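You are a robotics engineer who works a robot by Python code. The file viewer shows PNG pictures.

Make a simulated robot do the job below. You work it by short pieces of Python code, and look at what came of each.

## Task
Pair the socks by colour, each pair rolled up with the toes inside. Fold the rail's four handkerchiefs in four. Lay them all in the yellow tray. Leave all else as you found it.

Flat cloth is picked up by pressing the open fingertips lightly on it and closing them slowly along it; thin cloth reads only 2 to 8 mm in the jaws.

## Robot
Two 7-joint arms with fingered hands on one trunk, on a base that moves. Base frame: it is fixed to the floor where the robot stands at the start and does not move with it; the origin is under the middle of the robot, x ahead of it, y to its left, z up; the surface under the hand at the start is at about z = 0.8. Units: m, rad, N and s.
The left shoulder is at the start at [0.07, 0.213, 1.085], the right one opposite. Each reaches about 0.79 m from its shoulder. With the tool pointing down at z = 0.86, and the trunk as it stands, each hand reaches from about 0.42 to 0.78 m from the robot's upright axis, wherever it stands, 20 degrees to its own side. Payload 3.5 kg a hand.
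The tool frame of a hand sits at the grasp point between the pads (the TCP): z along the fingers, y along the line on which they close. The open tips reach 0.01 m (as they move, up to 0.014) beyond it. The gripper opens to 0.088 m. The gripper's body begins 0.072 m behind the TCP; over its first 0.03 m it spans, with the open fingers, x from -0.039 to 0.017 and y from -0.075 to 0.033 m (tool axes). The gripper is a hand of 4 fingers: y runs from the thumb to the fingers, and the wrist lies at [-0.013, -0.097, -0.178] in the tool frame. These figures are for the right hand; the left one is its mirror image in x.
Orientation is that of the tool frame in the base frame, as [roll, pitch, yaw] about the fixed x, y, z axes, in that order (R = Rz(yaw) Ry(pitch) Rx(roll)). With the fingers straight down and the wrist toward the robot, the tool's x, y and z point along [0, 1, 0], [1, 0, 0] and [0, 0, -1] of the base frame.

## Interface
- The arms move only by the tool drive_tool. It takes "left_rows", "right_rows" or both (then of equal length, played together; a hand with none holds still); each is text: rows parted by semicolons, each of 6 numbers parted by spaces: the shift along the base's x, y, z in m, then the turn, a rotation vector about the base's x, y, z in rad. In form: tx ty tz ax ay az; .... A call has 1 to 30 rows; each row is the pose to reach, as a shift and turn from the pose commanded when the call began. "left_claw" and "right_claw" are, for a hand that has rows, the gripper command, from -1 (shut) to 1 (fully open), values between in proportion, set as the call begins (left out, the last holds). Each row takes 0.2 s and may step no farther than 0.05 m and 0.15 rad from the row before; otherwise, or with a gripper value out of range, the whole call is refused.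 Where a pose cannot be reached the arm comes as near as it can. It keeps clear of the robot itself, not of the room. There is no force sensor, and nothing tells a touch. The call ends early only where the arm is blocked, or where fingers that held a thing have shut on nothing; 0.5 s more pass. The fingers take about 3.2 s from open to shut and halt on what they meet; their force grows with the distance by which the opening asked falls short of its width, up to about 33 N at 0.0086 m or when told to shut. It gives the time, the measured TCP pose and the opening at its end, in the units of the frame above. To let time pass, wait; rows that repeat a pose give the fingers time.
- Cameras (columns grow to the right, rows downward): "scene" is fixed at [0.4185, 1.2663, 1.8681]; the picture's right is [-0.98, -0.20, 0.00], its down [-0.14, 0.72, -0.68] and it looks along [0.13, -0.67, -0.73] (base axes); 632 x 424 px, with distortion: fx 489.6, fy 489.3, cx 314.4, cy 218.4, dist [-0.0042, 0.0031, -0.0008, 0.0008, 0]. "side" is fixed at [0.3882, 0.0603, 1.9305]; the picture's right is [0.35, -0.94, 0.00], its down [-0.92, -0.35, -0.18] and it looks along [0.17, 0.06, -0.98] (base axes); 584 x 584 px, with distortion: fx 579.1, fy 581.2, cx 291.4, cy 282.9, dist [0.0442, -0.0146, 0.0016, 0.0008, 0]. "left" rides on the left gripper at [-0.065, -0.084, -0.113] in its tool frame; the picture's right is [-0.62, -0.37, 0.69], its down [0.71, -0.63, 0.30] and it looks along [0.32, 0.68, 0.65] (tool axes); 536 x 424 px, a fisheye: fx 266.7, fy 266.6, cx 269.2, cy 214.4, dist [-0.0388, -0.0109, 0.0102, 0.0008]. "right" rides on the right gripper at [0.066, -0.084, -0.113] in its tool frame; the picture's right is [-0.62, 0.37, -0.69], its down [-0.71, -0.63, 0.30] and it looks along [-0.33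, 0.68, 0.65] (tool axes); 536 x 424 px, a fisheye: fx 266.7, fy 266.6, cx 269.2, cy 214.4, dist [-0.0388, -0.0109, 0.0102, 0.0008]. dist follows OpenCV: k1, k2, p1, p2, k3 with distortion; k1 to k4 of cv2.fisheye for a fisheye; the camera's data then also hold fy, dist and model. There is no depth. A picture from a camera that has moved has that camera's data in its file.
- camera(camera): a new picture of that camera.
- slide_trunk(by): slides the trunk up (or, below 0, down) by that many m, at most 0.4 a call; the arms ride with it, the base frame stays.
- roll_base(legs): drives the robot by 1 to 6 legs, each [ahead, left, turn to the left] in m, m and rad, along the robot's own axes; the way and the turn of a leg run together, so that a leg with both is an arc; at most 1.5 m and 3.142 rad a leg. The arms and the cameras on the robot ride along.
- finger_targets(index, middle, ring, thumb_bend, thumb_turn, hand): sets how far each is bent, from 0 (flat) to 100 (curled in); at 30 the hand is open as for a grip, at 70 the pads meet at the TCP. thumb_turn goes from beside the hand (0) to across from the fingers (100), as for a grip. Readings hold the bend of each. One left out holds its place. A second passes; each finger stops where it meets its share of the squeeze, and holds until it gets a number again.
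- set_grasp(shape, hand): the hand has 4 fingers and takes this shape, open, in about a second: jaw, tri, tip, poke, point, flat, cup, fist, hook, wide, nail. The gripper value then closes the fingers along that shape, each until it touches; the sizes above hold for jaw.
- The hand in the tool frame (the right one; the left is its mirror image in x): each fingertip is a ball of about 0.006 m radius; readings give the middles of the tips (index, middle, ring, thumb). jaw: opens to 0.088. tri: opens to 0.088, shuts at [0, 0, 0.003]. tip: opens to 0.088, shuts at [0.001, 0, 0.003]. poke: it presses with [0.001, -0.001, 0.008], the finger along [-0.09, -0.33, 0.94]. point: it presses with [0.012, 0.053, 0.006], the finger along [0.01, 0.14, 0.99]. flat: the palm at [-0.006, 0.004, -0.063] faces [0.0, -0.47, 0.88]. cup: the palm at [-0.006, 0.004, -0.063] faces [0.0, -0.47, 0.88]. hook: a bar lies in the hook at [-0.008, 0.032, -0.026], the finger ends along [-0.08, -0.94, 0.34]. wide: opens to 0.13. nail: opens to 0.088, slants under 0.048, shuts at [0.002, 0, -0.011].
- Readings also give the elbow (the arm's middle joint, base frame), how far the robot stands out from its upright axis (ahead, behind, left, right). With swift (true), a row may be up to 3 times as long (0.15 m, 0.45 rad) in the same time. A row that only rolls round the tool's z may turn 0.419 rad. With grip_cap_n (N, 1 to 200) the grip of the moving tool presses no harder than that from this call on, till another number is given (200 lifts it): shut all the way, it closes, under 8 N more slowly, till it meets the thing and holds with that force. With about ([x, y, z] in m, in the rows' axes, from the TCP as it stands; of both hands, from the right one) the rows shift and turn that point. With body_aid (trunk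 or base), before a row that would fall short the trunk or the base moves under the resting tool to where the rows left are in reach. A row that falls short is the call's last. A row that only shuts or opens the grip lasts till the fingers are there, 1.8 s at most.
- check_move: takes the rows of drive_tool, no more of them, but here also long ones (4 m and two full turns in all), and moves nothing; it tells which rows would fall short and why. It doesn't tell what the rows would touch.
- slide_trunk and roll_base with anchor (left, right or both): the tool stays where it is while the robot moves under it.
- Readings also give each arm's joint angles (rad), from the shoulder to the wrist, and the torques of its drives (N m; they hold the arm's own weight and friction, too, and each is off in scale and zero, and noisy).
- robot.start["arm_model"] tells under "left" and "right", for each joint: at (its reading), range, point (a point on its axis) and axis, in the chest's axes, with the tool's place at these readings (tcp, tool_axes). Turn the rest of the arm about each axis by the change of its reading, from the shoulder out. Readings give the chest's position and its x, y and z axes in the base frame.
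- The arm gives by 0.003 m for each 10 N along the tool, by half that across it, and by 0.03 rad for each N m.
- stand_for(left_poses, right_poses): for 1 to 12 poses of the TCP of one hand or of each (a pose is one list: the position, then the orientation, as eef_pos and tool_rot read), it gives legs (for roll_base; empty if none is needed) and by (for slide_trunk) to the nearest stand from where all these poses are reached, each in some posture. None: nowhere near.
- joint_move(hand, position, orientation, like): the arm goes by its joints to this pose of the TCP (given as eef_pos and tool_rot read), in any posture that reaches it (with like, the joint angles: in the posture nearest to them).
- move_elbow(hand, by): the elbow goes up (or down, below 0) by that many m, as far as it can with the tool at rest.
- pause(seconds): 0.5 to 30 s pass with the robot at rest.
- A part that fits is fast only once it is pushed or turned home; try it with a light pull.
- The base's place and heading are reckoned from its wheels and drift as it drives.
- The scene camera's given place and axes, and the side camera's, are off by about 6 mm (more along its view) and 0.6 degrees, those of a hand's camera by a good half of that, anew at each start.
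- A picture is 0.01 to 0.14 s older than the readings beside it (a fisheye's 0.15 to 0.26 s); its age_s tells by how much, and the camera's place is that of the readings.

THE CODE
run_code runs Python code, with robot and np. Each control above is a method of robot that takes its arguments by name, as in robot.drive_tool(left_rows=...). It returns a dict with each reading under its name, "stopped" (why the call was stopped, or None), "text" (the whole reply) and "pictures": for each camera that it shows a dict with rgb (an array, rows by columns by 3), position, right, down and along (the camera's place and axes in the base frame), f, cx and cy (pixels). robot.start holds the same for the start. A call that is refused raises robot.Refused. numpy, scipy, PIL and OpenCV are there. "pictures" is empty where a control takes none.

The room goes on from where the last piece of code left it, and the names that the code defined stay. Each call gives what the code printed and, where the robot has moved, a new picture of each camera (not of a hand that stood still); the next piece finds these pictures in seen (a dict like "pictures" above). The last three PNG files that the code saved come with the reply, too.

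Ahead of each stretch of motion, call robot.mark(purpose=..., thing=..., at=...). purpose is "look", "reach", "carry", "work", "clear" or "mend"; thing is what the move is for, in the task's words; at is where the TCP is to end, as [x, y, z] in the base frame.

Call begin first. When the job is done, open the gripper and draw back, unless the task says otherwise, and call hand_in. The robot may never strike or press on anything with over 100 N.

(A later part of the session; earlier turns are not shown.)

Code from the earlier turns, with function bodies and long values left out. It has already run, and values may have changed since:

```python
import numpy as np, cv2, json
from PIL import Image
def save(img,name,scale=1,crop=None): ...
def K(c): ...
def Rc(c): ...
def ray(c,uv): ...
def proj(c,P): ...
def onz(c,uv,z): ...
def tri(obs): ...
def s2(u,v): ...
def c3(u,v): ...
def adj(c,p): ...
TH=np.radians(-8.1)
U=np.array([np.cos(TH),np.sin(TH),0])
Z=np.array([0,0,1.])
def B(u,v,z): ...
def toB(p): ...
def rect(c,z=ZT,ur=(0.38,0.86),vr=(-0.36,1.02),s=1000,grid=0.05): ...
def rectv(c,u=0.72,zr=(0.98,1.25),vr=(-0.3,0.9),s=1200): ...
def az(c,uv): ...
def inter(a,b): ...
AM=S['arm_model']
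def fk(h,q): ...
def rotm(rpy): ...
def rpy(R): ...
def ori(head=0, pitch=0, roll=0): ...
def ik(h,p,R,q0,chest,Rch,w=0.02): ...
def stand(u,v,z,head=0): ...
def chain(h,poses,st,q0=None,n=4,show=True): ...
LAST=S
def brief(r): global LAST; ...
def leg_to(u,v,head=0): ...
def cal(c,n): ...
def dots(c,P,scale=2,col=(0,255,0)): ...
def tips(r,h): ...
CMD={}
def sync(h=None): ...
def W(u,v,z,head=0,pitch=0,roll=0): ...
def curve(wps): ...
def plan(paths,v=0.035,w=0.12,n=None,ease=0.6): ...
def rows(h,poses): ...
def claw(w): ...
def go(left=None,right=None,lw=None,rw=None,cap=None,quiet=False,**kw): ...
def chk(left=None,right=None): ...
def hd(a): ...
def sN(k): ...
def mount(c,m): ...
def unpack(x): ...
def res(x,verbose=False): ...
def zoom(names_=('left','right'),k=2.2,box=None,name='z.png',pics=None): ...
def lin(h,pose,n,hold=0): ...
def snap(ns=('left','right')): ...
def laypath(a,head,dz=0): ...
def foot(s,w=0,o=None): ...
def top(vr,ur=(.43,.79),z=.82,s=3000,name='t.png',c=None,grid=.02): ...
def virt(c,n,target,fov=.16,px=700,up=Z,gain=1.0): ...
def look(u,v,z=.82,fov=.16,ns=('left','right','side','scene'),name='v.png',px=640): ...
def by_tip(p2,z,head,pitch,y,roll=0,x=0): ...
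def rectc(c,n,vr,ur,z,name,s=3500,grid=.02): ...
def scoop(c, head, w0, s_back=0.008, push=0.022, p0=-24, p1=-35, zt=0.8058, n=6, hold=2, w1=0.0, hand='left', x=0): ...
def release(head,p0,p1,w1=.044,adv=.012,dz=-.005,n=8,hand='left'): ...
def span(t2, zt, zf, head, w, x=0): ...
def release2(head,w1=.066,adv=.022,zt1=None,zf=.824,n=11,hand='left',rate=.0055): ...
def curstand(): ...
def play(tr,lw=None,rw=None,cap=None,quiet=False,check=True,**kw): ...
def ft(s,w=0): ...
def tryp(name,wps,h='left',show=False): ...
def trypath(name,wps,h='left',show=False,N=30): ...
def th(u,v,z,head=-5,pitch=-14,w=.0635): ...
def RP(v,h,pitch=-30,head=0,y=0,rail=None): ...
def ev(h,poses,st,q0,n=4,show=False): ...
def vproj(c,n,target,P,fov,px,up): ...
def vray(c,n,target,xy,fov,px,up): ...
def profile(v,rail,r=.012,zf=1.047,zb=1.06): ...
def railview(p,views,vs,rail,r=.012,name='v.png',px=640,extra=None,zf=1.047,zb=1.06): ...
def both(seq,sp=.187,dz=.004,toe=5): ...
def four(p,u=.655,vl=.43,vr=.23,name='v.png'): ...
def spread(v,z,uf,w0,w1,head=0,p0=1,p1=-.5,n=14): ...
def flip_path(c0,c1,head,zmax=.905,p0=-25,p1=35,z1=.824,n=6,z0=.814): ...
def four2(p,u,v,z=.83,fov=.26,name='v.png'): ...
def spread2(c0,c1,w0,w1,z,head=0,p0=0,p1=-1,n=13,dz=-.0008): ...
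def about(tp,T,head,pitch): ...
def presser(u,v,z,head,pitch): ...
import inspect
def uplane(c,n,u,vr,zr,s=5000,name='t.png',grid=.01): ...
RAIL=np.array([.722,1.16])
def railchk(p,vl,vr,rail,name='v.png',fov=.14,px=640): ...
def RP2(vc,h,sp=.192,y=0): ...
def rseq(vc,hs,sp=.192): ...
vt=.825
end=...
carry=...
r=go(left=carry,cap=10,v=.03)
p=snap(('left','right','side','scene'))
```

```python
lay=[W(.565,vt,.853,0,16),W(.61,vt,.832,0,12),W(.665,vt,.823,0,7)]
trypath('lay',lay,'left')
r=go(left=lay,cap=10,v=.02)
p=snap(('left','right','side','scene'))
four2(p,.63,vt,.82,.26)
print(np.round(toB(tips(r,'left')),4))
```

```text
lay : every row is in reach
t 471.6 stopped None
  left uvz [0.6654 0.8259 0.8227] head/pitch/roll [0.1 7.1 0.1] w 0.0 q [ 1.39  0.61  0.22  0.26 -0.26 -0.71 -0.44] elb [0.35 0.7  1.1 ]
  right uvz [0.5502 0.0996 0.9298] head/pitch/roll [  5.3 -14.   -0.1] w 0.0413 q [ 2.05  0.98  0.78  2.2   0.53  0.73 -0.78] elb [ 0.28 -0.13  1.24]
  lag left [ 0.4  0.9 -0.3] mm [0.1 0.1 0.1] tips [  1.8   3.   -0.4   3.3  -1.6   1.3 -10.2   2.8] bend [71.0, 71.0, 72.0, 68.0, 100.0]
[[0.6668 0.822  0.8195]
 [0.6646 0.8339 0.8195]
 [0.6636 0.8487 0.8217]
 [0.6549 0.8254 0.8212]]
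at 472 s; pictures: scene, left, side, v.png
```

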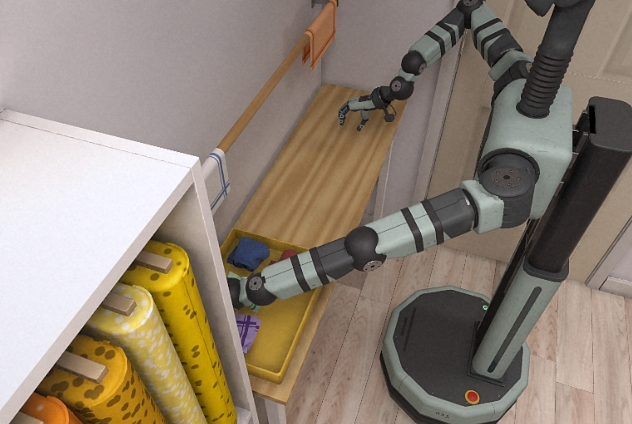

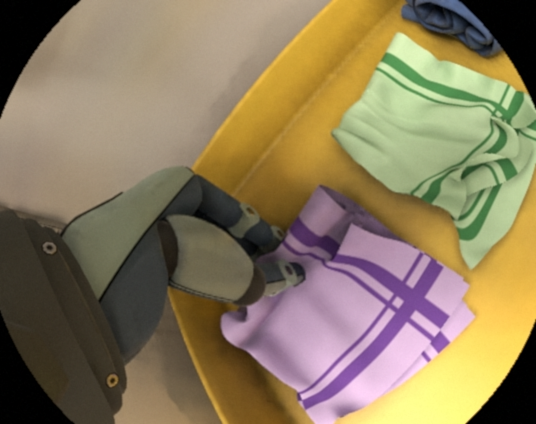

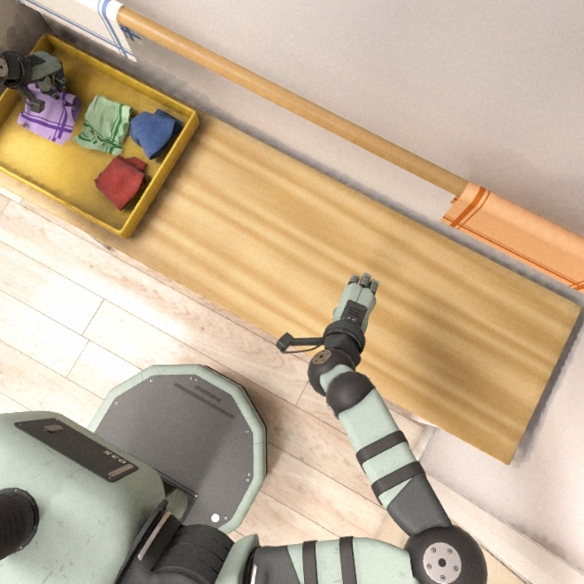

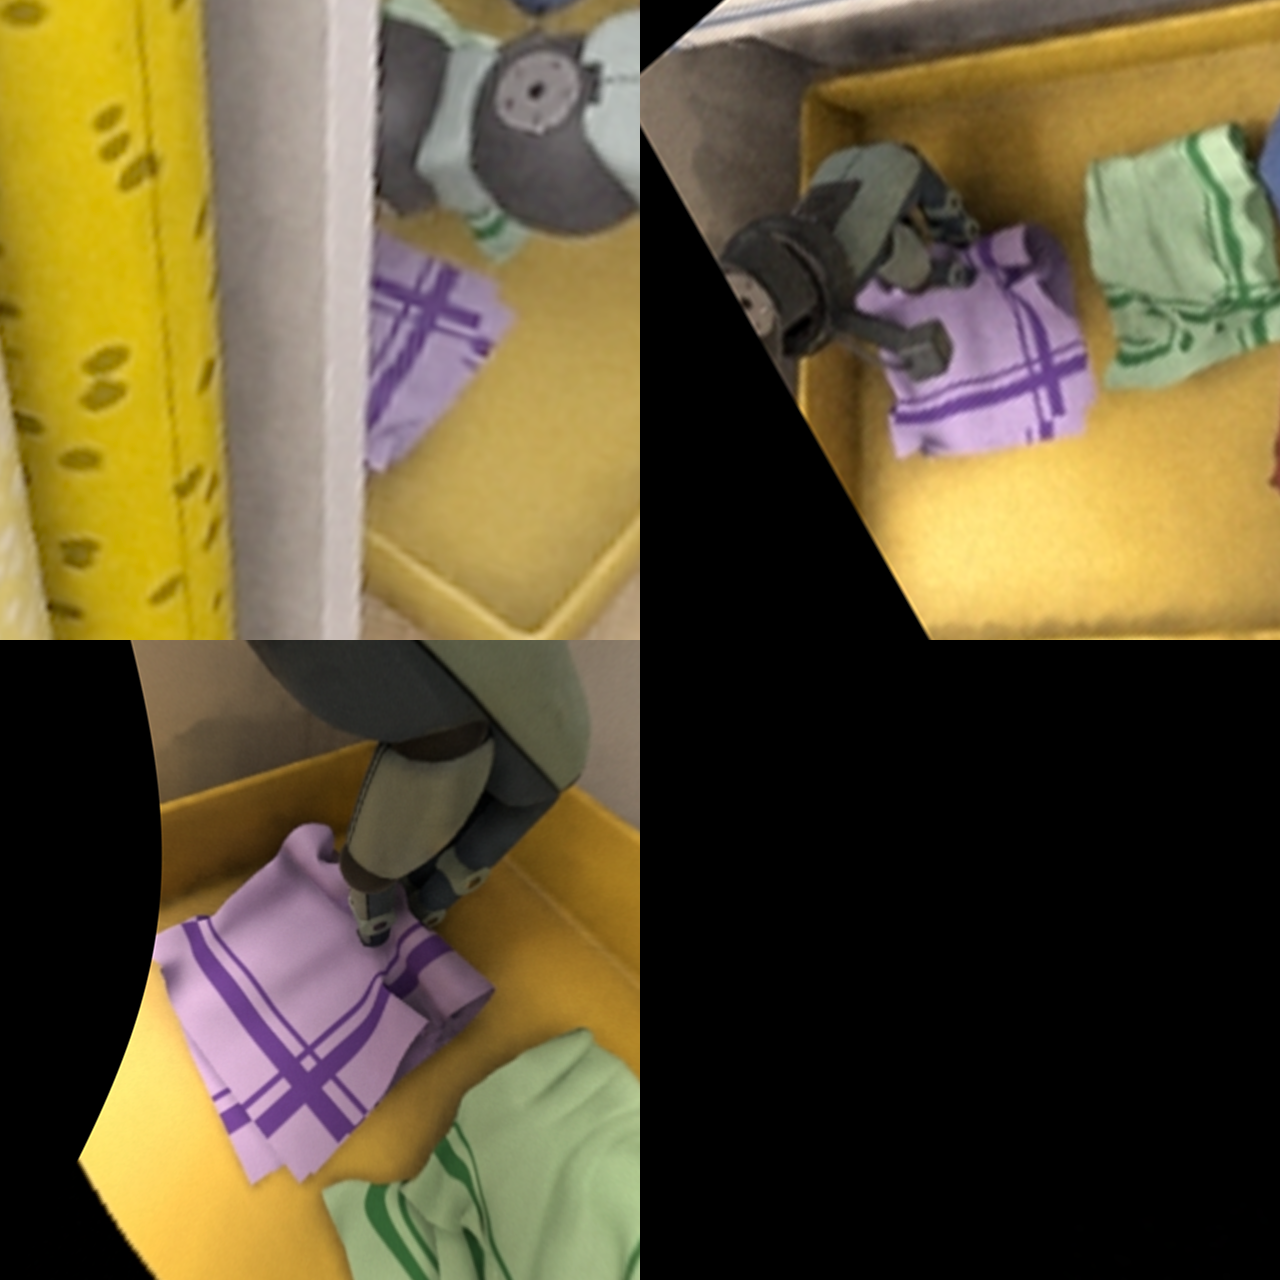

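```python
r=play({'left':lin('left',W(.692,vt,.821,0,-8),3)},cap=10,quiet=True)
R_=CMD['left'][1]; t=toB(CMD['left'][0]+R_@np.array([0,-.0075,.003])); print(t)
tr=release(0,-8,-27,w1=.03,adv=.010,dz=.8135-t[2],n=6)
print([np.round(toB(t_[0]),3).tolist() for t_ in tr])
robot.mark(purpose='work',thing='purple handkerchief',at=tr[-1][0].tolist())
r=play({'left':tr},lw=.03,cap=10)
p=snap(('left','right','side','scene'))
four2(p,.66,vt,.82,.24)
print(np.round(toB(tips(r,'left')),4))
```

```text
[0.685 0.825 0.817]
[[0.695, 0.825, 0.821], [0.699, 0.825, 0.821], [0.703, 0.825, 0.821], [0.707, 0.825, 0.822], [0.711, 0.825, 0.824], [0.713, 0.825, 0.826]]
t 474.4 stopped None
  left uvz [0.7128 0.827  0.8282] head/pitch/roll [  0.2 -27.1  -0.2] w 0.0318 q [ 1.25  0.7   0.4   0.38 -0.57 -0.06 -0.54] elb [0.32 0.71 1.08]
  right uvz [0.5497 0.0992 0.9298] head/pitch/roll [  5.3 -14.   -0.1] w 0.0413 q [ 2.04  0.98  0.78  2.19  0.53  0.73 -0.79] elb [ 0.28 -0.13  1.24]
  lag left [0.  2.  2.3] mm [-0.2 -0.1  0.2] tips [ 20.5   3.3  21.3   2.8  20.7   0.  -23.    2.7] bend [57.0, 57.0, 56.0, 55.0, 100.0]
[[0.7326 0.8218 0.8346]
 [0.733  0.8363 0.8354]
 [0.7311 0.8487 0.8376]
 [0.6935 0.8271 0.8153]]
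at 474 s; pictures: scene, left, side, v.png
```

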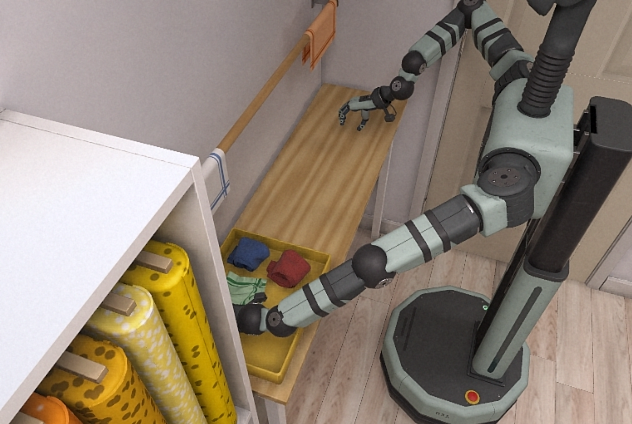

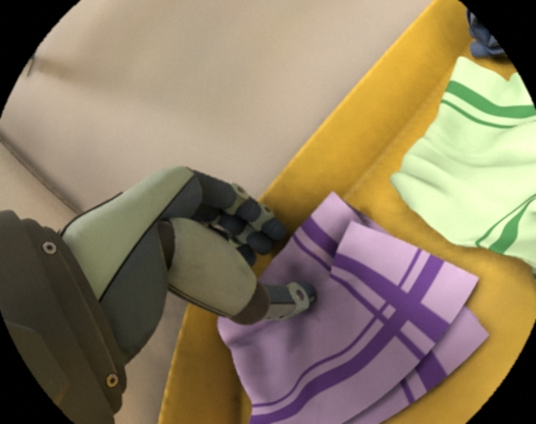

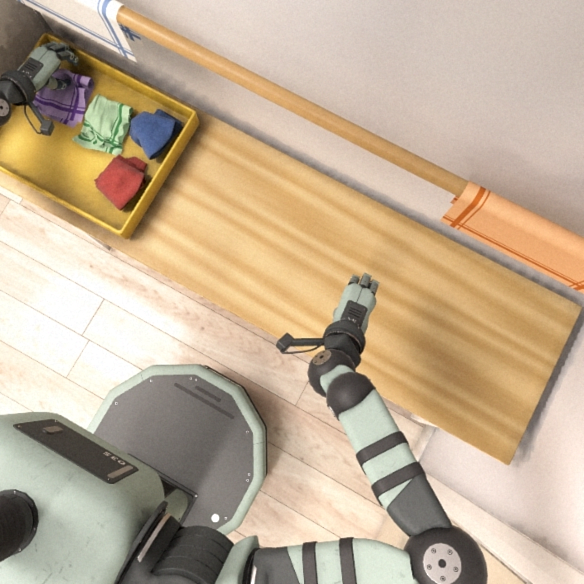

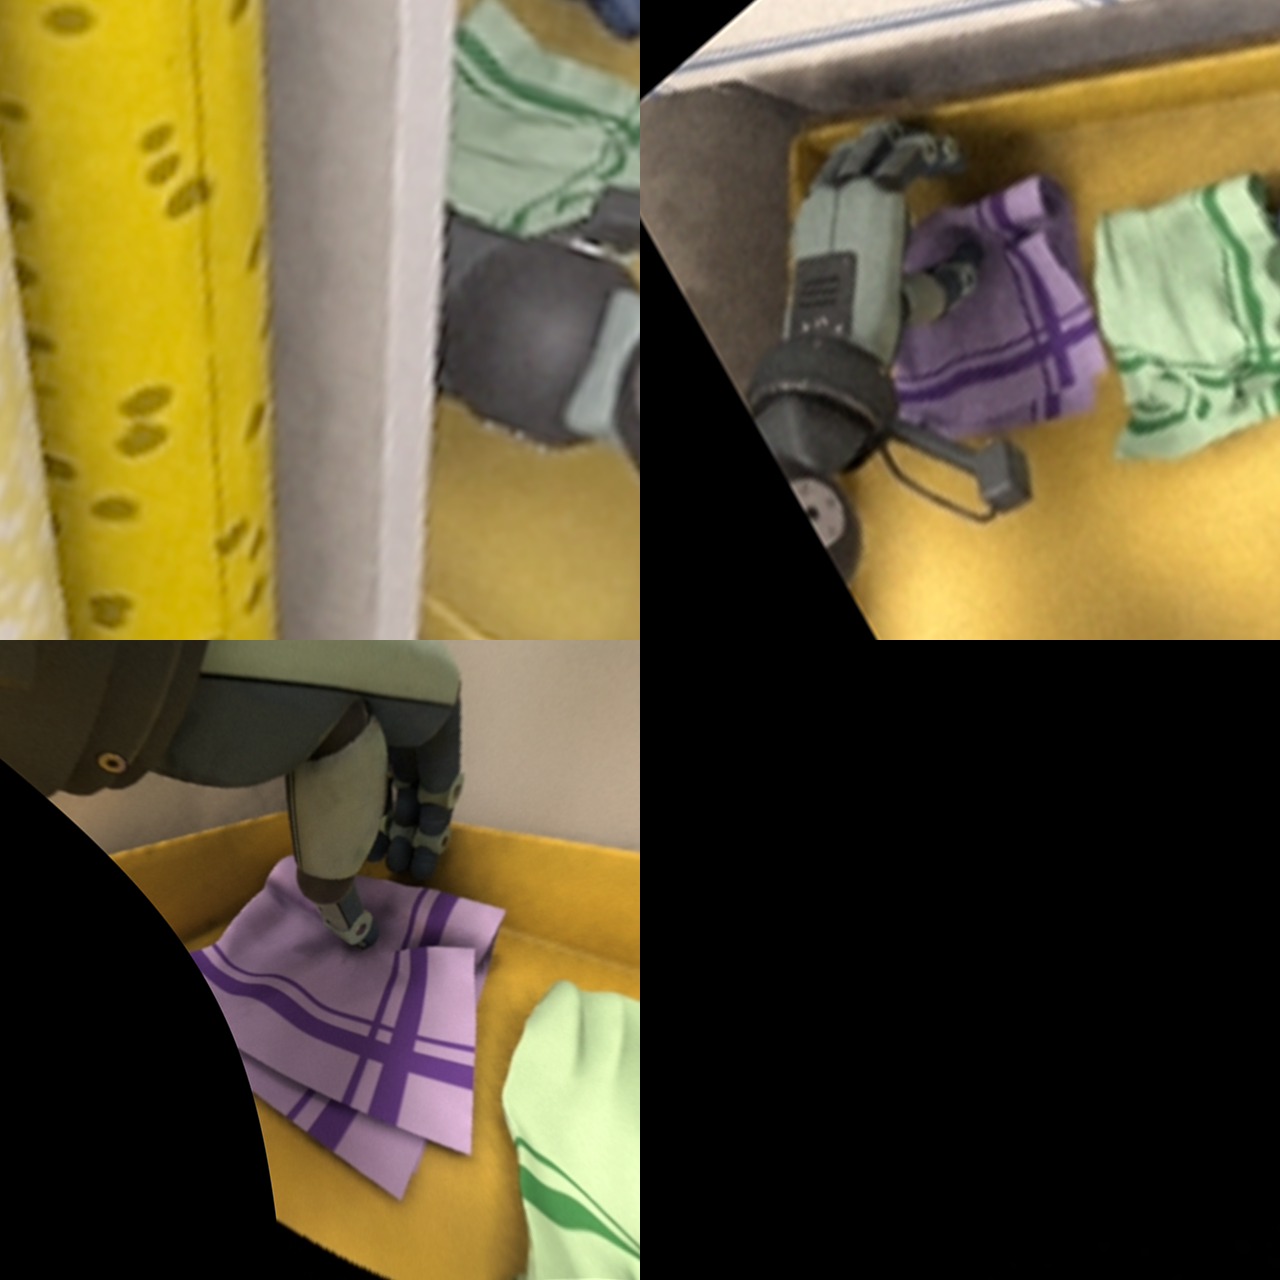

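```python
Lw=[W(.700,vt,.865,0,-25),W(.62,.76,.93,-5,-20),W(.55,.58,1.0,-8,-20)]
trypath('L',Lw,'left')
robot.mark(purpose='clear',thing='purple handkerchief',at=Lw[-1][0].tolist())
r=go(left=Lw,lw=.042,cap=10)
p=snap(('left','right','side','scene'))
top((.52,.93),(.44,.78),z=.812,s=2800,name='t.png',c=p['side']);
a=virt(p['scene'],'scene',B(.64,.76,.81),.30,800,up=Z,gain=1.5)
b=virt(p['side'],'side',B(.66,.77,.81),.28,800,up=U,gain=1.2)
Image.fromarray(np.hstack([a,b])).save('v.png')
```

```text
L : every row is in reach
t 478.1 stopped None
  left uvz [0.5493 0.5796 0.9998] head/pitch/roll [ -7.8 -19.9   0.1] w 0.0426 q [ 2.64  0.53 -0.11  2.27 -0.2   0.56 -0.72] elb [0.25 0.68 1.38]
  right uvz [0.5502 0.0993 0.9296] head/pitch/roll [  5.3 -14.   -0.1] w 0.0413 q [ 2.04  0.98  0.78  2.19  0.53  0.73 -0.78] elb [ 0.28 -0.13  1.24]
  lag left [-0.7 -0.4 -0.2] mm [0.1 0.1 0.2] tips [ 26.3   2.9  26.8   3.3  27.2  -0.3 -27.    2.8] bend [51.0, 51.0, 51.0, 51.0, 100.0]
at 478 s; pictures: scene, left, side, t.png, v.png
```

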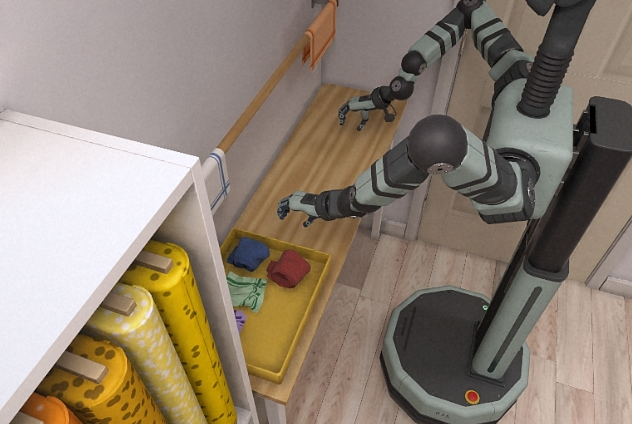

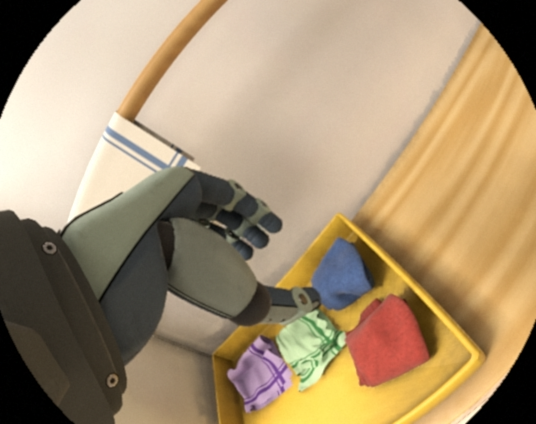

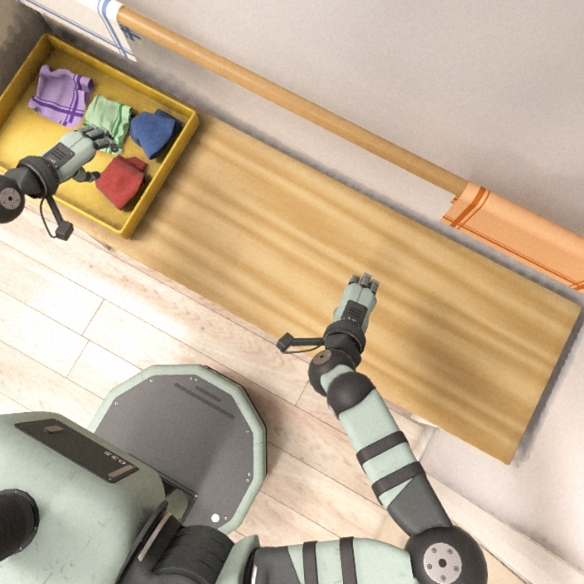

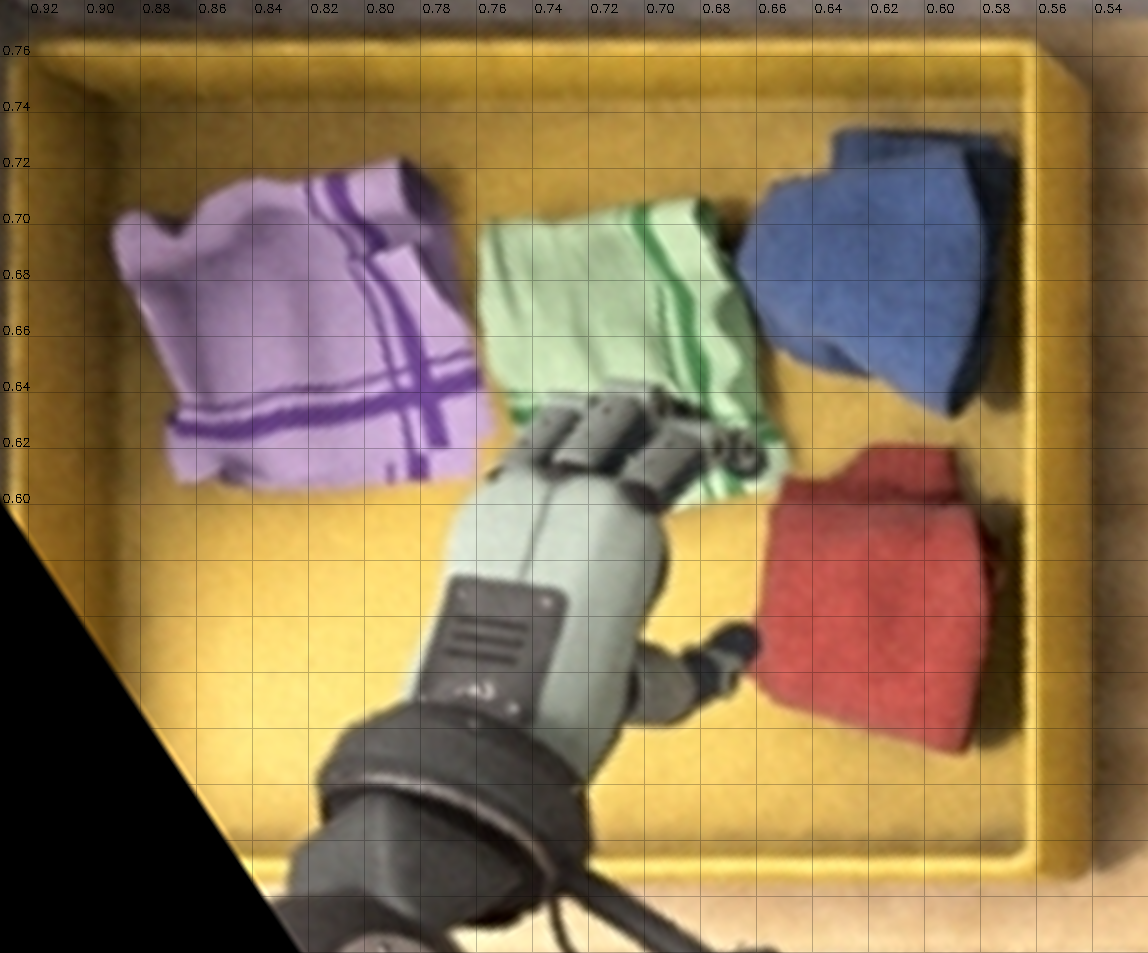

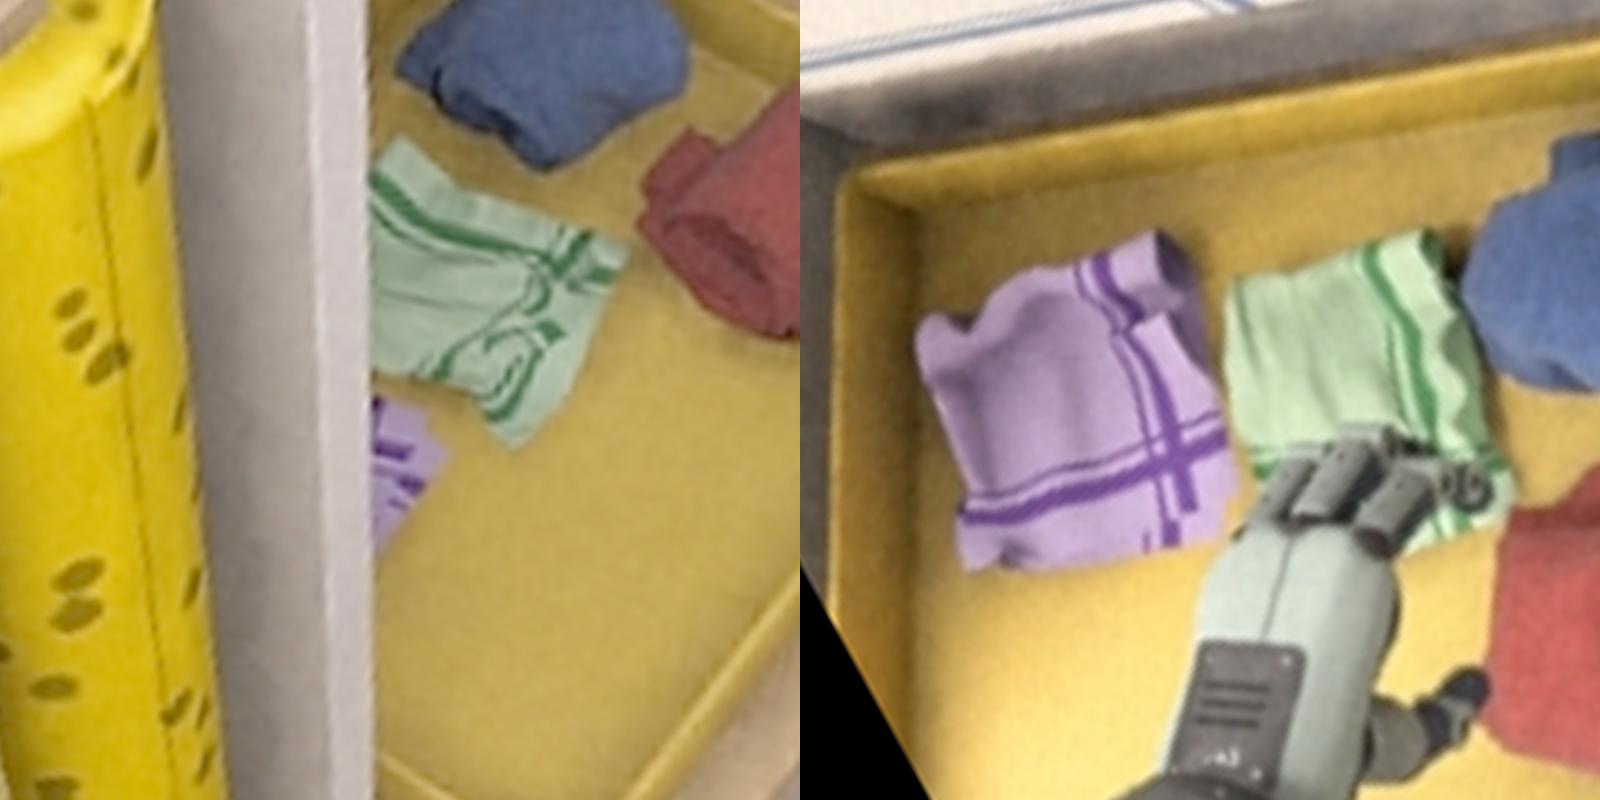

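```python
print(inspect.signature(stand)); print(curstand(), stand(.04,.32,1.174,0))
x,y,a=LAST['robot x, y, heading']; print(toB([x,y,0]), np.degrees(a-TH))
vo=-.088
def plan(vc,vl,ub=0):
    pre=[RP2(vc,.10),RP2(vc,.004)]
    seq=[(.668,vc,1.245,-30),(.612,vc+.005,1.235,-28),(.53,(vc+vl)/2,1.08,-16),(.45,vl-.01,.965,0),(.425,vl,.948,10),(.415,vl,.915,15),(.42,vl,.885,15),(.465,vl,.852,15),(.60,vl,.82,16)]
    b=both(seq,sp=.195)
    L=[q[0] for q in pre]+b['left']+[W(.585,vl+.07,.885,-45,-4),W(.558,vl,.81,-90,-1),W(.545,vl+.02,.93,-85,-1)]
    R_=[q[1] for q in pre]+b['right']
    return L,R_
for (ub,vb,hb,vl) in [(.04,.2,0,.2),(.04,.2,-15,.15),(.05,.2,-25,.12),(.08,.2,-25,.12),(.05,.25,-20,.17),(.04,.15,-10,.15),(.04,.22,-10,.2)]:
    st=stand(ub,vb,1.174,hb); L,R_=plan(vo,vl)
    print((ub,vb,hb,vl)); print('  L',ev('left',L,st,LAST['left_joint angles'])[0]); print('  R',ev('right',R_,st,LAST['right_joint angles'])[0])
print(LAST['text'][-900:])
```

```text
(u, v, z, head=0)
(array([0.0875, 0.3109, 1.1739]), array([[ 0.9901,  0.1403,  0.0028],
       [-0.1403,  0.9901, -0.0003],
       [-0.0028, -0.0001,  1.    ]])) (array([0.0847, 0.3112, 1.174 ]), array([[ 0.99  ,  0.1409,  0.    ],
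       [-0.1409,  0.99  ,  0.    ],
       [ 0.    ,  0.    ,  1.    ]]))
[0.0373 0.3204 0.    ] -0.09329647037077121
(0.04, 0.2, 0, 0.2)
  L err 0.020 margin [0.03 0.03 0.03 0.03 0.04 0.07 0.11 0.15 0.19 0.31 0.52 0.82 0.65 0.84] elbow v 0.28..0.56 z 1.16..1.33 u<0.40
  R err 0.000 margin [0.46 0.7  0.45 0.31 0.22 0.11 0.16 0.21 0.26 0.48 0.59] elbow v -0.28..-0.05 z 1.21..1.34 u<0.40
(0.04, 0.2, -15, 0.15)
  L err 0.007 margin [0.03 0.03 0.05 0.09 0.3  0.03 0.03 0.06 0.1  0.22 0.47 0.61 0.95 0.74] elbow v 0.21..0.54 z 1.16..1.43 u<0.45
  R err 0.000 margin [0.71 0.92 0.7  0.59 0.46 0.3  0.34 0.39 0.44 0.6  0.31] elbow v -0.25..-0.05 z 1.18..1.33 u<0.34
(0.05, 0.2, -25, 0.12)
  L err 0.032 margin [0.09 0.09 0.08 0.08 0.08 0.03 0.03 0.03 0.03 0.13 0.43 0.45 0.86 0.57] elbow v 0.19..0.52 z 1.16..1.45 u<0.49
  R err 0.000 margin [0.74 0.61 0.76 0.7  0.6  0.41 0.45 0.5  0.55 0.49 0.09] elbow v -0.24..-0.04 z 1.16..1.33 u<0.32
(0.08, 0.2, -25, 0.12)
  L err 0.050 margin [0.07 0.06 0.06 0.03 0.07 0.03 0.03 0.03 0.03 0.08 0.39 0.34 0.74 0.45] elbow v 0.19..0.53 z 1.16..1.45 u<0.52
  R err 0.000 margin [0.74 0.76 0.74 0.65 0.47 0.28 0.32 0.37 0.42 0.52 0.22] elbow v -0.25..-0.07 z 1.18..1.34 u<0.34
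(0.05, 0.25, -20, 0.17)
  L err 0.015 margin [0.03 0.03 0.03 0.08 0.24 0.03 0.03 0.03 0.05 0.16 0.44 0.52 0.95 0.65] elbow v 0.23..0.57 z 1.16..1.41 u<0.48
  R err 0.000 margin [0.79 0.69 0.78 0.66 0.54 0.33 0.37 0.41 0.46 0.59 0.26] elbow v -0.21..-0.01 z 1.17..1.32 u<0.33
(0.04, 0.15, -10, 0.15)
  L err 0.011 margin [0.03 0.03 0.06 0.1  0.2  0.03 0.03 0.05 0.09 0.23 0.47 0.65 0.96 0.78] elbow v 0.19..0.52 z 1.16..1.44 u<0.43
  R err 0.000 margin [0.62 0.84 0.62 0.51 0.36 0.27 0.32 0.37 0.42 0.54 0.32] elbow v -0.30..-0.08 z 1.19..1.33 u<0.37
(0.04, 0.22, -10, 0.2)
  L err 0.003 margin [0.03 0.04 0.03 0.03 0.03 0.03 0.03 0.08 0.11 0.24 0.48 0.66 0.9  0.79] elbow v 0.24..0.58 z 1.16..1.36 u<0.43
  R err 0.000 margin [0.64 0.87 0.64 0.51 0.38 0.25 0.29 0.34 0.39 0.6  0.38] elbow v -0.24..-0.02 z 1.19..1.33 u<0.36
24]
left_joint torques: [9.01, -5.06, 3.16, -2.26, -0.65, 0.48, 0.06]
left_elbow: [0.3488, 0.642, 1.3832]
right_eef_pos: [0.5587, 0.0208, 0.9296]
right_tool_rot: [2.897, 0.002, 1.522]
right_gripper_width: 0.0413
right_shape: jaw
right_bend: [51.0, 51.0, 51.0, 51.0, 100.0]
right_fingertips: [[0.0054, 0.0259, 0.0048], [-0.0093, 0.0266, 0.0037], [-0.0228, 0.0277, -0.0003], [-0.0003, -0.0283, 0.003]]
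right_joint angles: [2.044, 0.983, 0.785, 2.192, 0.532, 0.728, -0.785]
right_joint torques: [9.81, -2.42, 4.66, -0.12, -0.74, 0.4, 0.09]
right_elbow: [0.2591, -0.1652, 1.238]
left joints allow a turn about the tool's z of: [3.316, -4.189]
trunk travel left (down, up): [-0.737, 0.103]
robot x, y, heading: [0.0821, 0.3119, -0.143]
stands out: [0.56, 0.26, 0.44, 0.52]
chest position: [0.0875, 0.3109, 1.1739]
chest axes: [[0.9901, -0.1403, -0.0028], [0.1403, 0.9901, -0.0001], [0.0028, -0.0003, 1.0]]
at 478 s; pictures: none, as the robot has not moved
```

```python
print(AM['left']['range'])
def plan2(vc,vl):
    pre=[W(.56,.45,1.08,-8,-24),W(.585,vc+.20,1.17,-8,-28)]
    L,R_=plan(vc,vl); return pre+L,R_
for (ub,vb,hb,vl) in [(.03,.2,-15,.17),(.03,.22,-18,.2)]:
    st=stand(ub,vb,1.174,hb); L,R_=plan2(vo,vl)
    print((ub,vb,hb,vl)); print('  L',ev('left',L,st,LAST['left_joint angles'],show=True)[0]); print('  R',ev('right',R_,st,LAST['right_joint angles'])[0])
```

```text
[[-1.15192, 2.96706], [-0.40143, 2.56563], [-2.56563, 2.56563], [0.03491, 2.51327], [-1.46608, 1.46608], [-2.00713, 2.00713], [-3.00197, 3.00197]]
(0.03, 0.2, -15, 0.17)
left [0.56 0.45 1.08] err 0.0001 [ 2.93  0.26 -0.74  2.38 -0.59  0.43 -0.67] elbow [0.25 0.46 1.44] wrist [0.4  0.48 1.2 ]
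left [0.585 0.112 1.17 ] err 0.0033 [ 2.89 -0.27  0.48  1.94  0.53  0.11  0.49] elbow [0.22 0.28 1.44] wrist [0.42 0.15 1.28]
left [0.671 0.012 1.252] err 0.0001 [ 2.51 -0.37  0.55  1.02  0.8  -0.25  0.09] elbow [0.29 0.22 1.38] wrist [0.5  0.04 1.36]
left [0.719 0.008 1.169] err 0.0002 [ 2.25 -0.37  0.5   0.89  0.78 -0.09  0.05] elbow [0.34 0.21 1.32] wrist [0.55 0.04 1.27]
left [0.668 0.01  1.247] err 0.0000 [ 2.49 -0.36  0.61  1.01  0.85 -0.2   0.05] elbow [0.3  0.23 1.38] wrist [0.5  0.04 1.35]
left [0.612 0.015 1.237] err 0.0000 [ 2.63 -0.31  0.74  1.29  0.93 -0.16  0.17] elbow [0.27 0.24 1.4 ] wrist [0.44 0.04 1.35]
left [0.53  0.138 1.082] err 0.0001 [ 2.65 -0.01  0.8   2.11  0.94  0.16  0.53] elbow [0.3  0.32 1.43] wrist [0.39 0.16 1.23]
left [0.45  0.258 0.967] err 0.0086 [2.11 0.56 1.14 2.48 1.44 0.38 0.5 ] elbow [0.41 0.46 1.3 ] wrist [0.36 0.27 1.15]
left [0.425 0.268 0.95 ] err 0.0081 [2.02 0.66 1.23 2.48 1.44 0.26 0.4 ] elbow [0.41 0.48 1.27] wrist [0.37 0.28 1.14]
left [0.415 0.268 0.917] err 0.0031 [1.91 0.67 1.21 2.46 1.41 0.3  0.37] elbow [0.42 0.48 1.25] wrist [0.37 0.28 1.11]
left [0.42  0.268 0.887] err 0.0000 [1.82 0.67 1.16 2.4  1.37 0.41 0.31] elbow [0.43 0.48 1.23] wrist [0.37 0.28 1.08]
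left [0.465 0.268 0.854] err 0.0000 [1.72 0.71 1.14 2.17 1.24 0.47 0.03] elbow [0.43 0.49 1.2 ] wrist [0.42 0.28 1.05]
left [0.6   0.268 0.822] err 0.0001 [ 1.62  0.62  1.13  1.52  0.99  0.26 -0.51] elbow [0.44 0.47 1.18] wrist [0.56 0.28 1.02]
left [0.585 0.24  0.885] err 0.0001 [ 1.72  0.93  1.09  1.88  0.53  0.27 -1.27] elbow [0.4  0.55 1.19] wrist [0.52 0.33 1.06]
left [0.558 0.17  0.81 ] err 0.0001 [ 1.58  0.59  1.    1.45  0.38 -0.32 -1.88] elbow [0.44 0.46 1.16] wrist [0.57 0.27 0.99]
left [0.545 0.19  0.93 ] err 0.0000 [ 1.87  0.77  1.06  1.75  0.57 -0.29 -1.69] elbow [0.41 0.51 1.23] wrist [0.55 0.29 1.11]
  L err 0.009 margin [0.03 0.07 0.03 0.03 0.05 0.09 0.32 0.03 0.03 0.06 0.09 0.23 0.48 0.63 1.   0.76] elbow v 0.21..0.55 z 1.16..1.44 u<0.44
  R err 0.000 margin [0.73 0.87 0.73 0.61 0.5  0.36 0.41 0.46 0.51 0.53 0.22] elbow v -0.25..-0.03 z 1.17..1.33 u<0.34
(0.03, 0.22, -18, 0.2)
left [0.56 0.45 1.08] err 0.0001 [ 2.93  0.21 -0.79  2.43 -0.62  0.47 -0.65] elbow [0.26 0.46 1.45] wrist [0.4  0.48 1.2 ]
left [0.585 0.112 1.17 ] err 0.0080 [ 2.88 -0.27  0.48  1.93  0.57  0.08  0.51] elbow [0.22 0.28 1.44] wrist [0.42 0.15 1.28]
left [0.671 0.012 1.252] err 0.0001 [ 2.48 -0.37  0.53  0.98  0.84 -0.26  0.08] elbow [0.3  0.23 1.37] wrist [0.5  0.04 1.36]
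left [0.719 0.008 1.169] err 0.0002 [ 2.23 -0.37  0.47  0.86  0.8  -0.12  0.07] elbow [0.34 0.22 1.32] wrist [0.55 0.04 1.27]
left [0.668 0.01  1.247] err 0.0000 [ 2.47 -0.37  0.57  0.98  0.87 -0.23  0.06] elbow [0.3  0.23 1.37] wrist [0.5  0.04 1.35]
left [0.612 0.015 1.237] err 0.0000 [ 2.62 -0.33  0.71  1.25  0.95 -0.18  0.18] elbow [0.27 0.25 1.4 ] wrist [0.44 0.04 1.35]
left [0.53  0.154 1.082] err 0.0002 [2.66 0.01 0.77 2.15 0.96 0.16 0.56] elbow [0.3  0.34 1.43] wrist [0.39 0.18 1.23]
left [0.45  0.288 0.967] err 0.0225 [2.12 0.66 1.11 2.48 1.44 0.37 0.44] elbow [0.42 0.49 1.29] wrist [0.38 0.3  1.15]
left [0.425 0.298 0.95 ] err 0.0218 [2.04 0.76 1.19 2.48 1.44 0.24 0.34] elbow [0.42 0.51 1.27] wrist [0.38 0.31 1.14]
left [0.415 0.298 0.917] err 0.0163 [1.9  0.78 1.21 2.48 1.44 0.3  0.34] elbow [0.43 0.51 1.24] wrist [0.38 0.31 1.11]
left [0.42  0.298 0.887] err 0.0053 [1.8  0.78 1.18 2.46 1.42 0.43 0.32] elbow [0.43 0.51 1.22] wrist [0.37 0.31 1.08]
left [0.465 0.298 0.854] err 0.0000 [1.7  0.84 1.16 2.23 1.27 0.5  0.02] elbow [0.43 0.53 1.19] wrist [0.42 0.31 1.05]
left [0.6   0.298 0.822] err 0.0001 [ 1.61  0.75  1.17  1.59  1.01  0.3  -0.53] elbow [0.44 0.5  1.17] wrist [0.56 0.31 1.02]
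left [0.585 0.27  0.885] err 0.0001 [ 1.69  1.06  1.14  1.93  0.56  0.29 -1.32] elbow [0.39 0.58 1.18] wrist [0.52 0.36 1.06]
left [0.558 0.2   0.81 ] err 0.0001 [ 1.56  0.72  1.05  1.52  0.42 -0.29 -1.93] elbow [0.44 0.5  1.16] wrist [0.57 0.3  0.99]
left [0.545 0.22  0.93 ] err 0.0000 [ 1.85  0.9   1.11  1.81  0.64 -0.27 -1.73] elbow [0.42 0.55 1.22] wrist [0.55 0.32 1.11]
  L err 0.023 margin [0.04 0.09 0.03 0.03 0.04 0.08 0.31 0.03 0.03 0.03 0.05 0.19 0.46 0.58 0.99 0.7 ] elbow v 0.22..0.58 z 1.16..1.45 u<0.44
  R err 0.000 margin [0.78 0.7  0.78 0.66 0.55 0.42 0.47 0.52 0.5  0.44 0.09] elbow v -0.22..0.02 z 1.16..1.33 u<0.32
at 478 s; pictures: none, as the robot has not moved
```

```python
for (ub,vb,hb,vl) in [(.03,.2,-15,.09),(.02,.2,-15,.11),(.02,.19,-13,.11),(.01,.2,-14,.12)]:
    st=stand(ub,vb,1.174,hb); L,R_=plan(vo,vl); L=[W(.58,.35,1.08,-15,-24),W(.62,.12,1.19,-8,-28)]+L
    R_=[W(.56,-.08,1.05,0,-22),W(.60,-.17,1.18,4,-28)]+R_
    print((ub,vb,hb,vl)); print('  L',ev('left',L,st,LAST['left_joint angles'])[0]); print('  R',ev('right',R_,st,LAST['right_joint angles'])[0])
print(leg_to(.02,.2,-15))
```

```text
(0.03, 0.2, -15, 0.09)
  L err 0.000 margin [0.03 0.1  0.03 0.03 0.05 0.09 0.29 0.18 0.18 0.22 0.27 0.45 0.5  0.67 0.49 0.58] elbow v 0.21..0.48 z 1.21..1.44 u<0.44
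  R err 0.000 margin [0.55 0.66 0.73 0.87 0.73 0.61 0.53 0.33 0.36 0.41 0.46 0.7  0.41] elbow v -0.26..-0.08 z 1.17..1.33 u<0.33
(0.02, 0.2, -15, 0.11)
  L err 0.000 margin [0.05 0.15 0.03 0.03 0.05 0.1  0.34 0.15 0.16 0.2  0.25 0.45 0.57 0.72 0.56 0.65] elbow v 0.21..0.49 z 1.21..1.44 u<0.43
  R err 0.000 margin [0.59 0.68 0.75 0.8  0.75 0.63 0.57 0.37 0.41 0.46 0.51 0.69 0.33] elbow v -0.26..-0.06 z 1.17..1.33 u<0.32
(0.02, 0.19, -13, 0.11)
  L err 0.000 margin [0.07 0.16 0.03 0.03 0.05 0.11 0.36 0.16 0.17 0.21 0.26 0.46 0.57 0.74 0.56 0.66] elbow v 0.21..0.49 z 1.20..1.44 u<0.43
  R err 0.000 margin [0.55 0.65 0.72 0.89 0.72 0.6  0.53 0.34 0.38 0.43 0.48 0.68 0.38] elbow v -0.27..-0.07 z 1.17..1.33 u<0.33
(0.01, 0.2, -14, 0.12)
  L err 0.000 margin [0.09 0.19 0.03 0.03 0.06 0.15 0.31 0.19 0.19 0.24 0.29 0.49 0.67 0.77 0.64 0.77] elbow v 0.21..0.49 z 1.19..1.43 u<0.42
  R err 0.000 margin [0.62 0.68 0.76 0.73 0.76 0.64 0.59 0.4  0.44 0.49 0.54 0.68 0.3 ] elbow v -0.25..-0.04 z 1.16..1.33 u<0.32
[-0.0013807927531712533, -0.12193399568809518, -0.2601710572106901]
at 478 s; pictures: none, as the robot has not moved
```

```python
robot.mark(purpose='reach',thing='orange handkerchief',at=RP2(vo,.04)[0][0].tolist())
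r=robot.roll_base(legs=[leg_to(.025,.215,-17)],anchor='right'); brief(r); sync()
print(r['stopped'], r['text'][:300])
x,y,a=LAST['robot x, y, heading']; print(toB([x,y,0]), np.degrees(a-TH))
p=snap(('left','right','side','scene'))
top((-.26,.10),(.60,.82),z=1.17,s=2800,name='t.png',c=p['side']);
```

```text
t 481.1 stopped None
  left uvz [0.5915 0.319  1.0001] head/pitch/roll [-24.5 -19.9   0. ] w 0.0426 q [ 2.65  0.53 -0.11  2.27 -0.2   0.56 -0.73] elb [0.34 0.5  1.38]
  right uvz [0.5518 0.1027 0.9292] head/pitch/roll [  5.2 -13.8  -0.1] w 0.0413 q [ 1.87  0.18  1.06  1.82  0.72  0.65 -0.44] elb [ 0.3  -0.12  1.25]
None clock: 481.1
left_eef_pos: [0.6306, 0.2325, 1.0001]
left_tool_rot: [2.794, 0.0, 1.002]
left_gripper_width: 0.0426
left_shape: jaw
left_bend: [51.0, 51.0, 51.0, 51.0, 100.0]
left_fingertips: [[-0.0049, 0.0263, 0.0029], [0.0097, 0.0268, 0.0033], [0.0236, 0.0272, -0.0003], [0.0, -0.027, 0.0028]]
left_j
[0.0259 0.2159 0.    ] -16.42259363159923
at 481 s; pictures: scene, right, left, side, t.png
```

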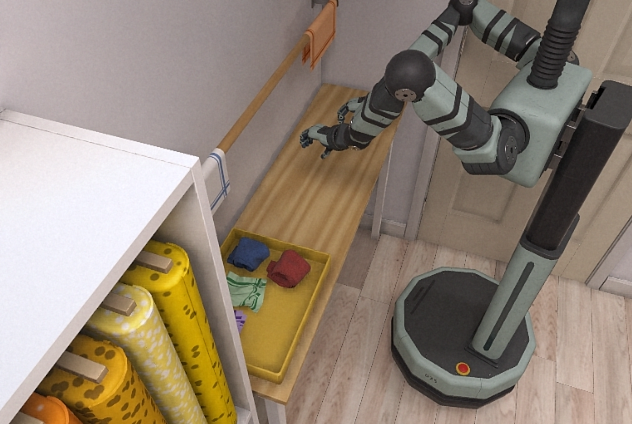

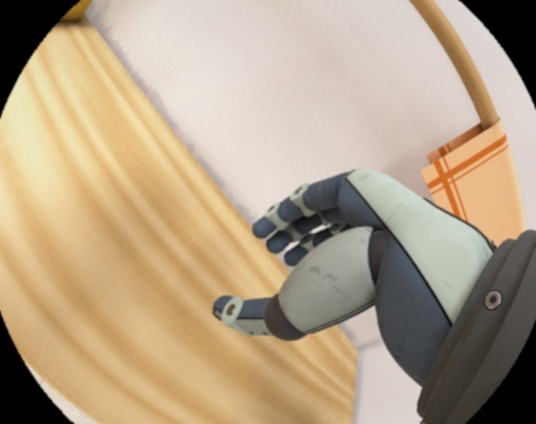

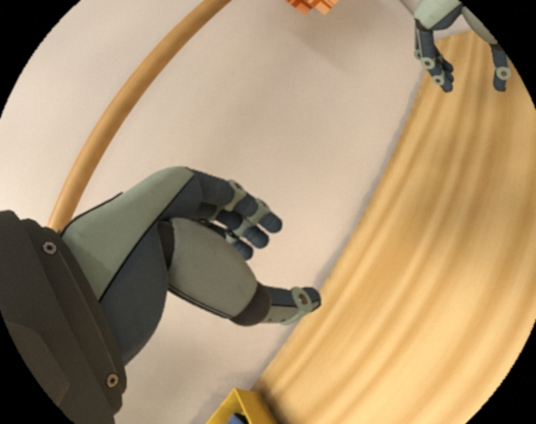

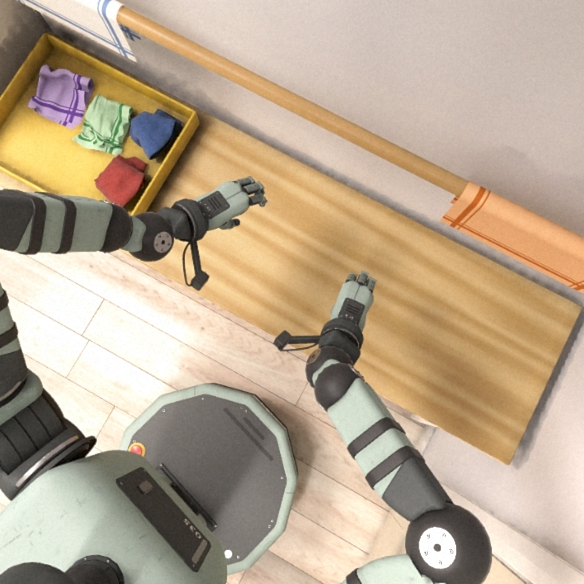

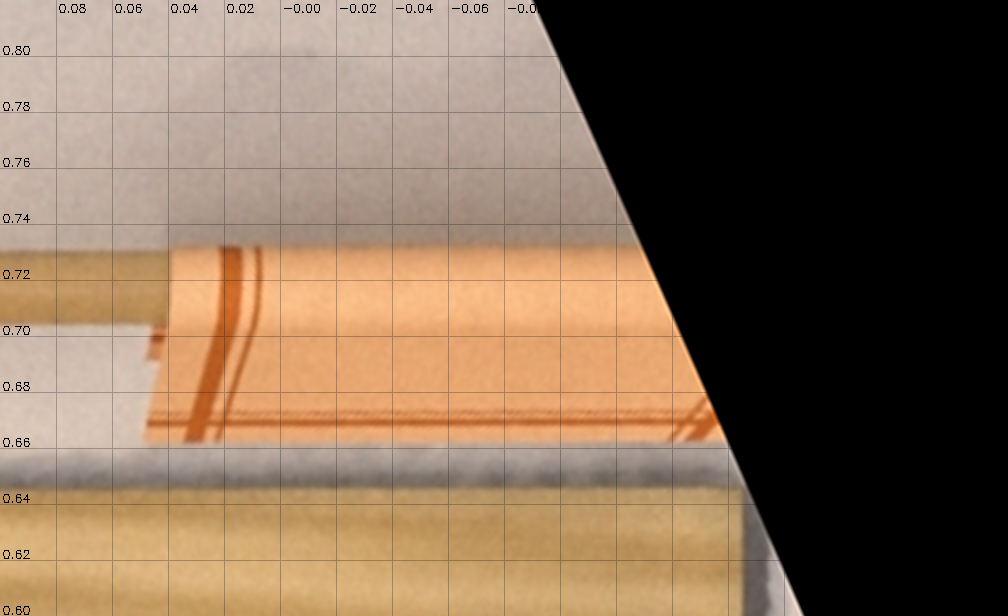

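```python
a_,b_=RP2(vo,.10),RP2(vo,.045)
Lw=[W(.595,.22,1.10,-15,-24),W(.625,.07,1.20,-8,-28),a_[0],b_[0]]
Rw=[W(.56,.0,1.03,5,-20),W(.605,-.13,1.18,5,-28),a_[1],b_[1]]
trypath('L',Lw,'left',show=True);trypath('R',Rw,'right',show=True)
r=go(left=Lw[:2],right=Rw[:2],lw=.042,rw=.042,cap=10)
if toB(r['right_elbow'])[1]>-.225:
    r=go(left=Lw[2:],right=Rw[2:],cap=10,v=.03)
p=snap(('left','right','side','scene'))
railchk(p,vo+.096,vo-.096,RAIL)
```

```text
L : every row is in reach
left [0.595 0.22  1.1  ] err 0.0002 [2.81 0.05 0.24 2.21 0.3  0.44 0.14] elbow [0.28 0.37 1.44] wrist [0.44 0.27 1.22]
left [0.625 0.07  1.2  ] err 0.0001 [ 2.77 -0.32  0.46  1.61  0.57 -0.07  0.39] elbow [0.25 0.27 1.42] wrist [0.46 0.11 1.31]
left [0.671 0.012 1.252] err 0.0001 [ 2.48 -0.37  0.58  0.96  0.87 -0.24  0.04] elbow [0.3  0.23 1.37] wrist [0.5  0.04 1.36]
left [0.698 0.01  1.205] err 0.0001 [ 2.34 -0.37  0.55  0.92  0.84 -0.15  0.05] elbow [0.32 0.22 1.34] wrist [0.53 0.04 1.31]
R : every row is in reach
right [0.56 0.   1.03] err 0.0000 [ 2.08  0.55  1.04  1.94  0.61  0.51 -0.67] elbow [ 0.23 -0.2   1.29] wrist [ 0.41 -0.03  1.16]
right [ 0.605 -0.13   1.18 ] err 0.0001 [ 2.27  0.75  1.06  1.61  0.54  0.08 -0.98] elbow [ 0.16 -0.24  1.31] wrist [ 0.44 -0.16  1.29]
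right [ 0.671 -0.188  1.249] err 0.0001 [ 2.2   0.53  1.06  0.99  0.5  -0.29 -1.11] elbow [ 0.21 -0.19  1.32] wrist [ 0.5  -0.22  1.35]
right [ 0.698 -0.186  1.201] err 0.0000 [ 2.08  0.48  1.06  0.92  0.41 -0.26 -1.12] elbow [ 0.24 -0.19  1.3 ] wrist [ 0.53 -0.21  1.31]
Traceback (most recent call last):
  File "code174", line 5, in <module>
    r=go(left=Lw[:2],right=Rw[:2],lw=.042,rw=.042,cap=10)
TypeError: plan() missing 1 required positional argument: 'vl'
at 481 s; pictures: scene, side
```

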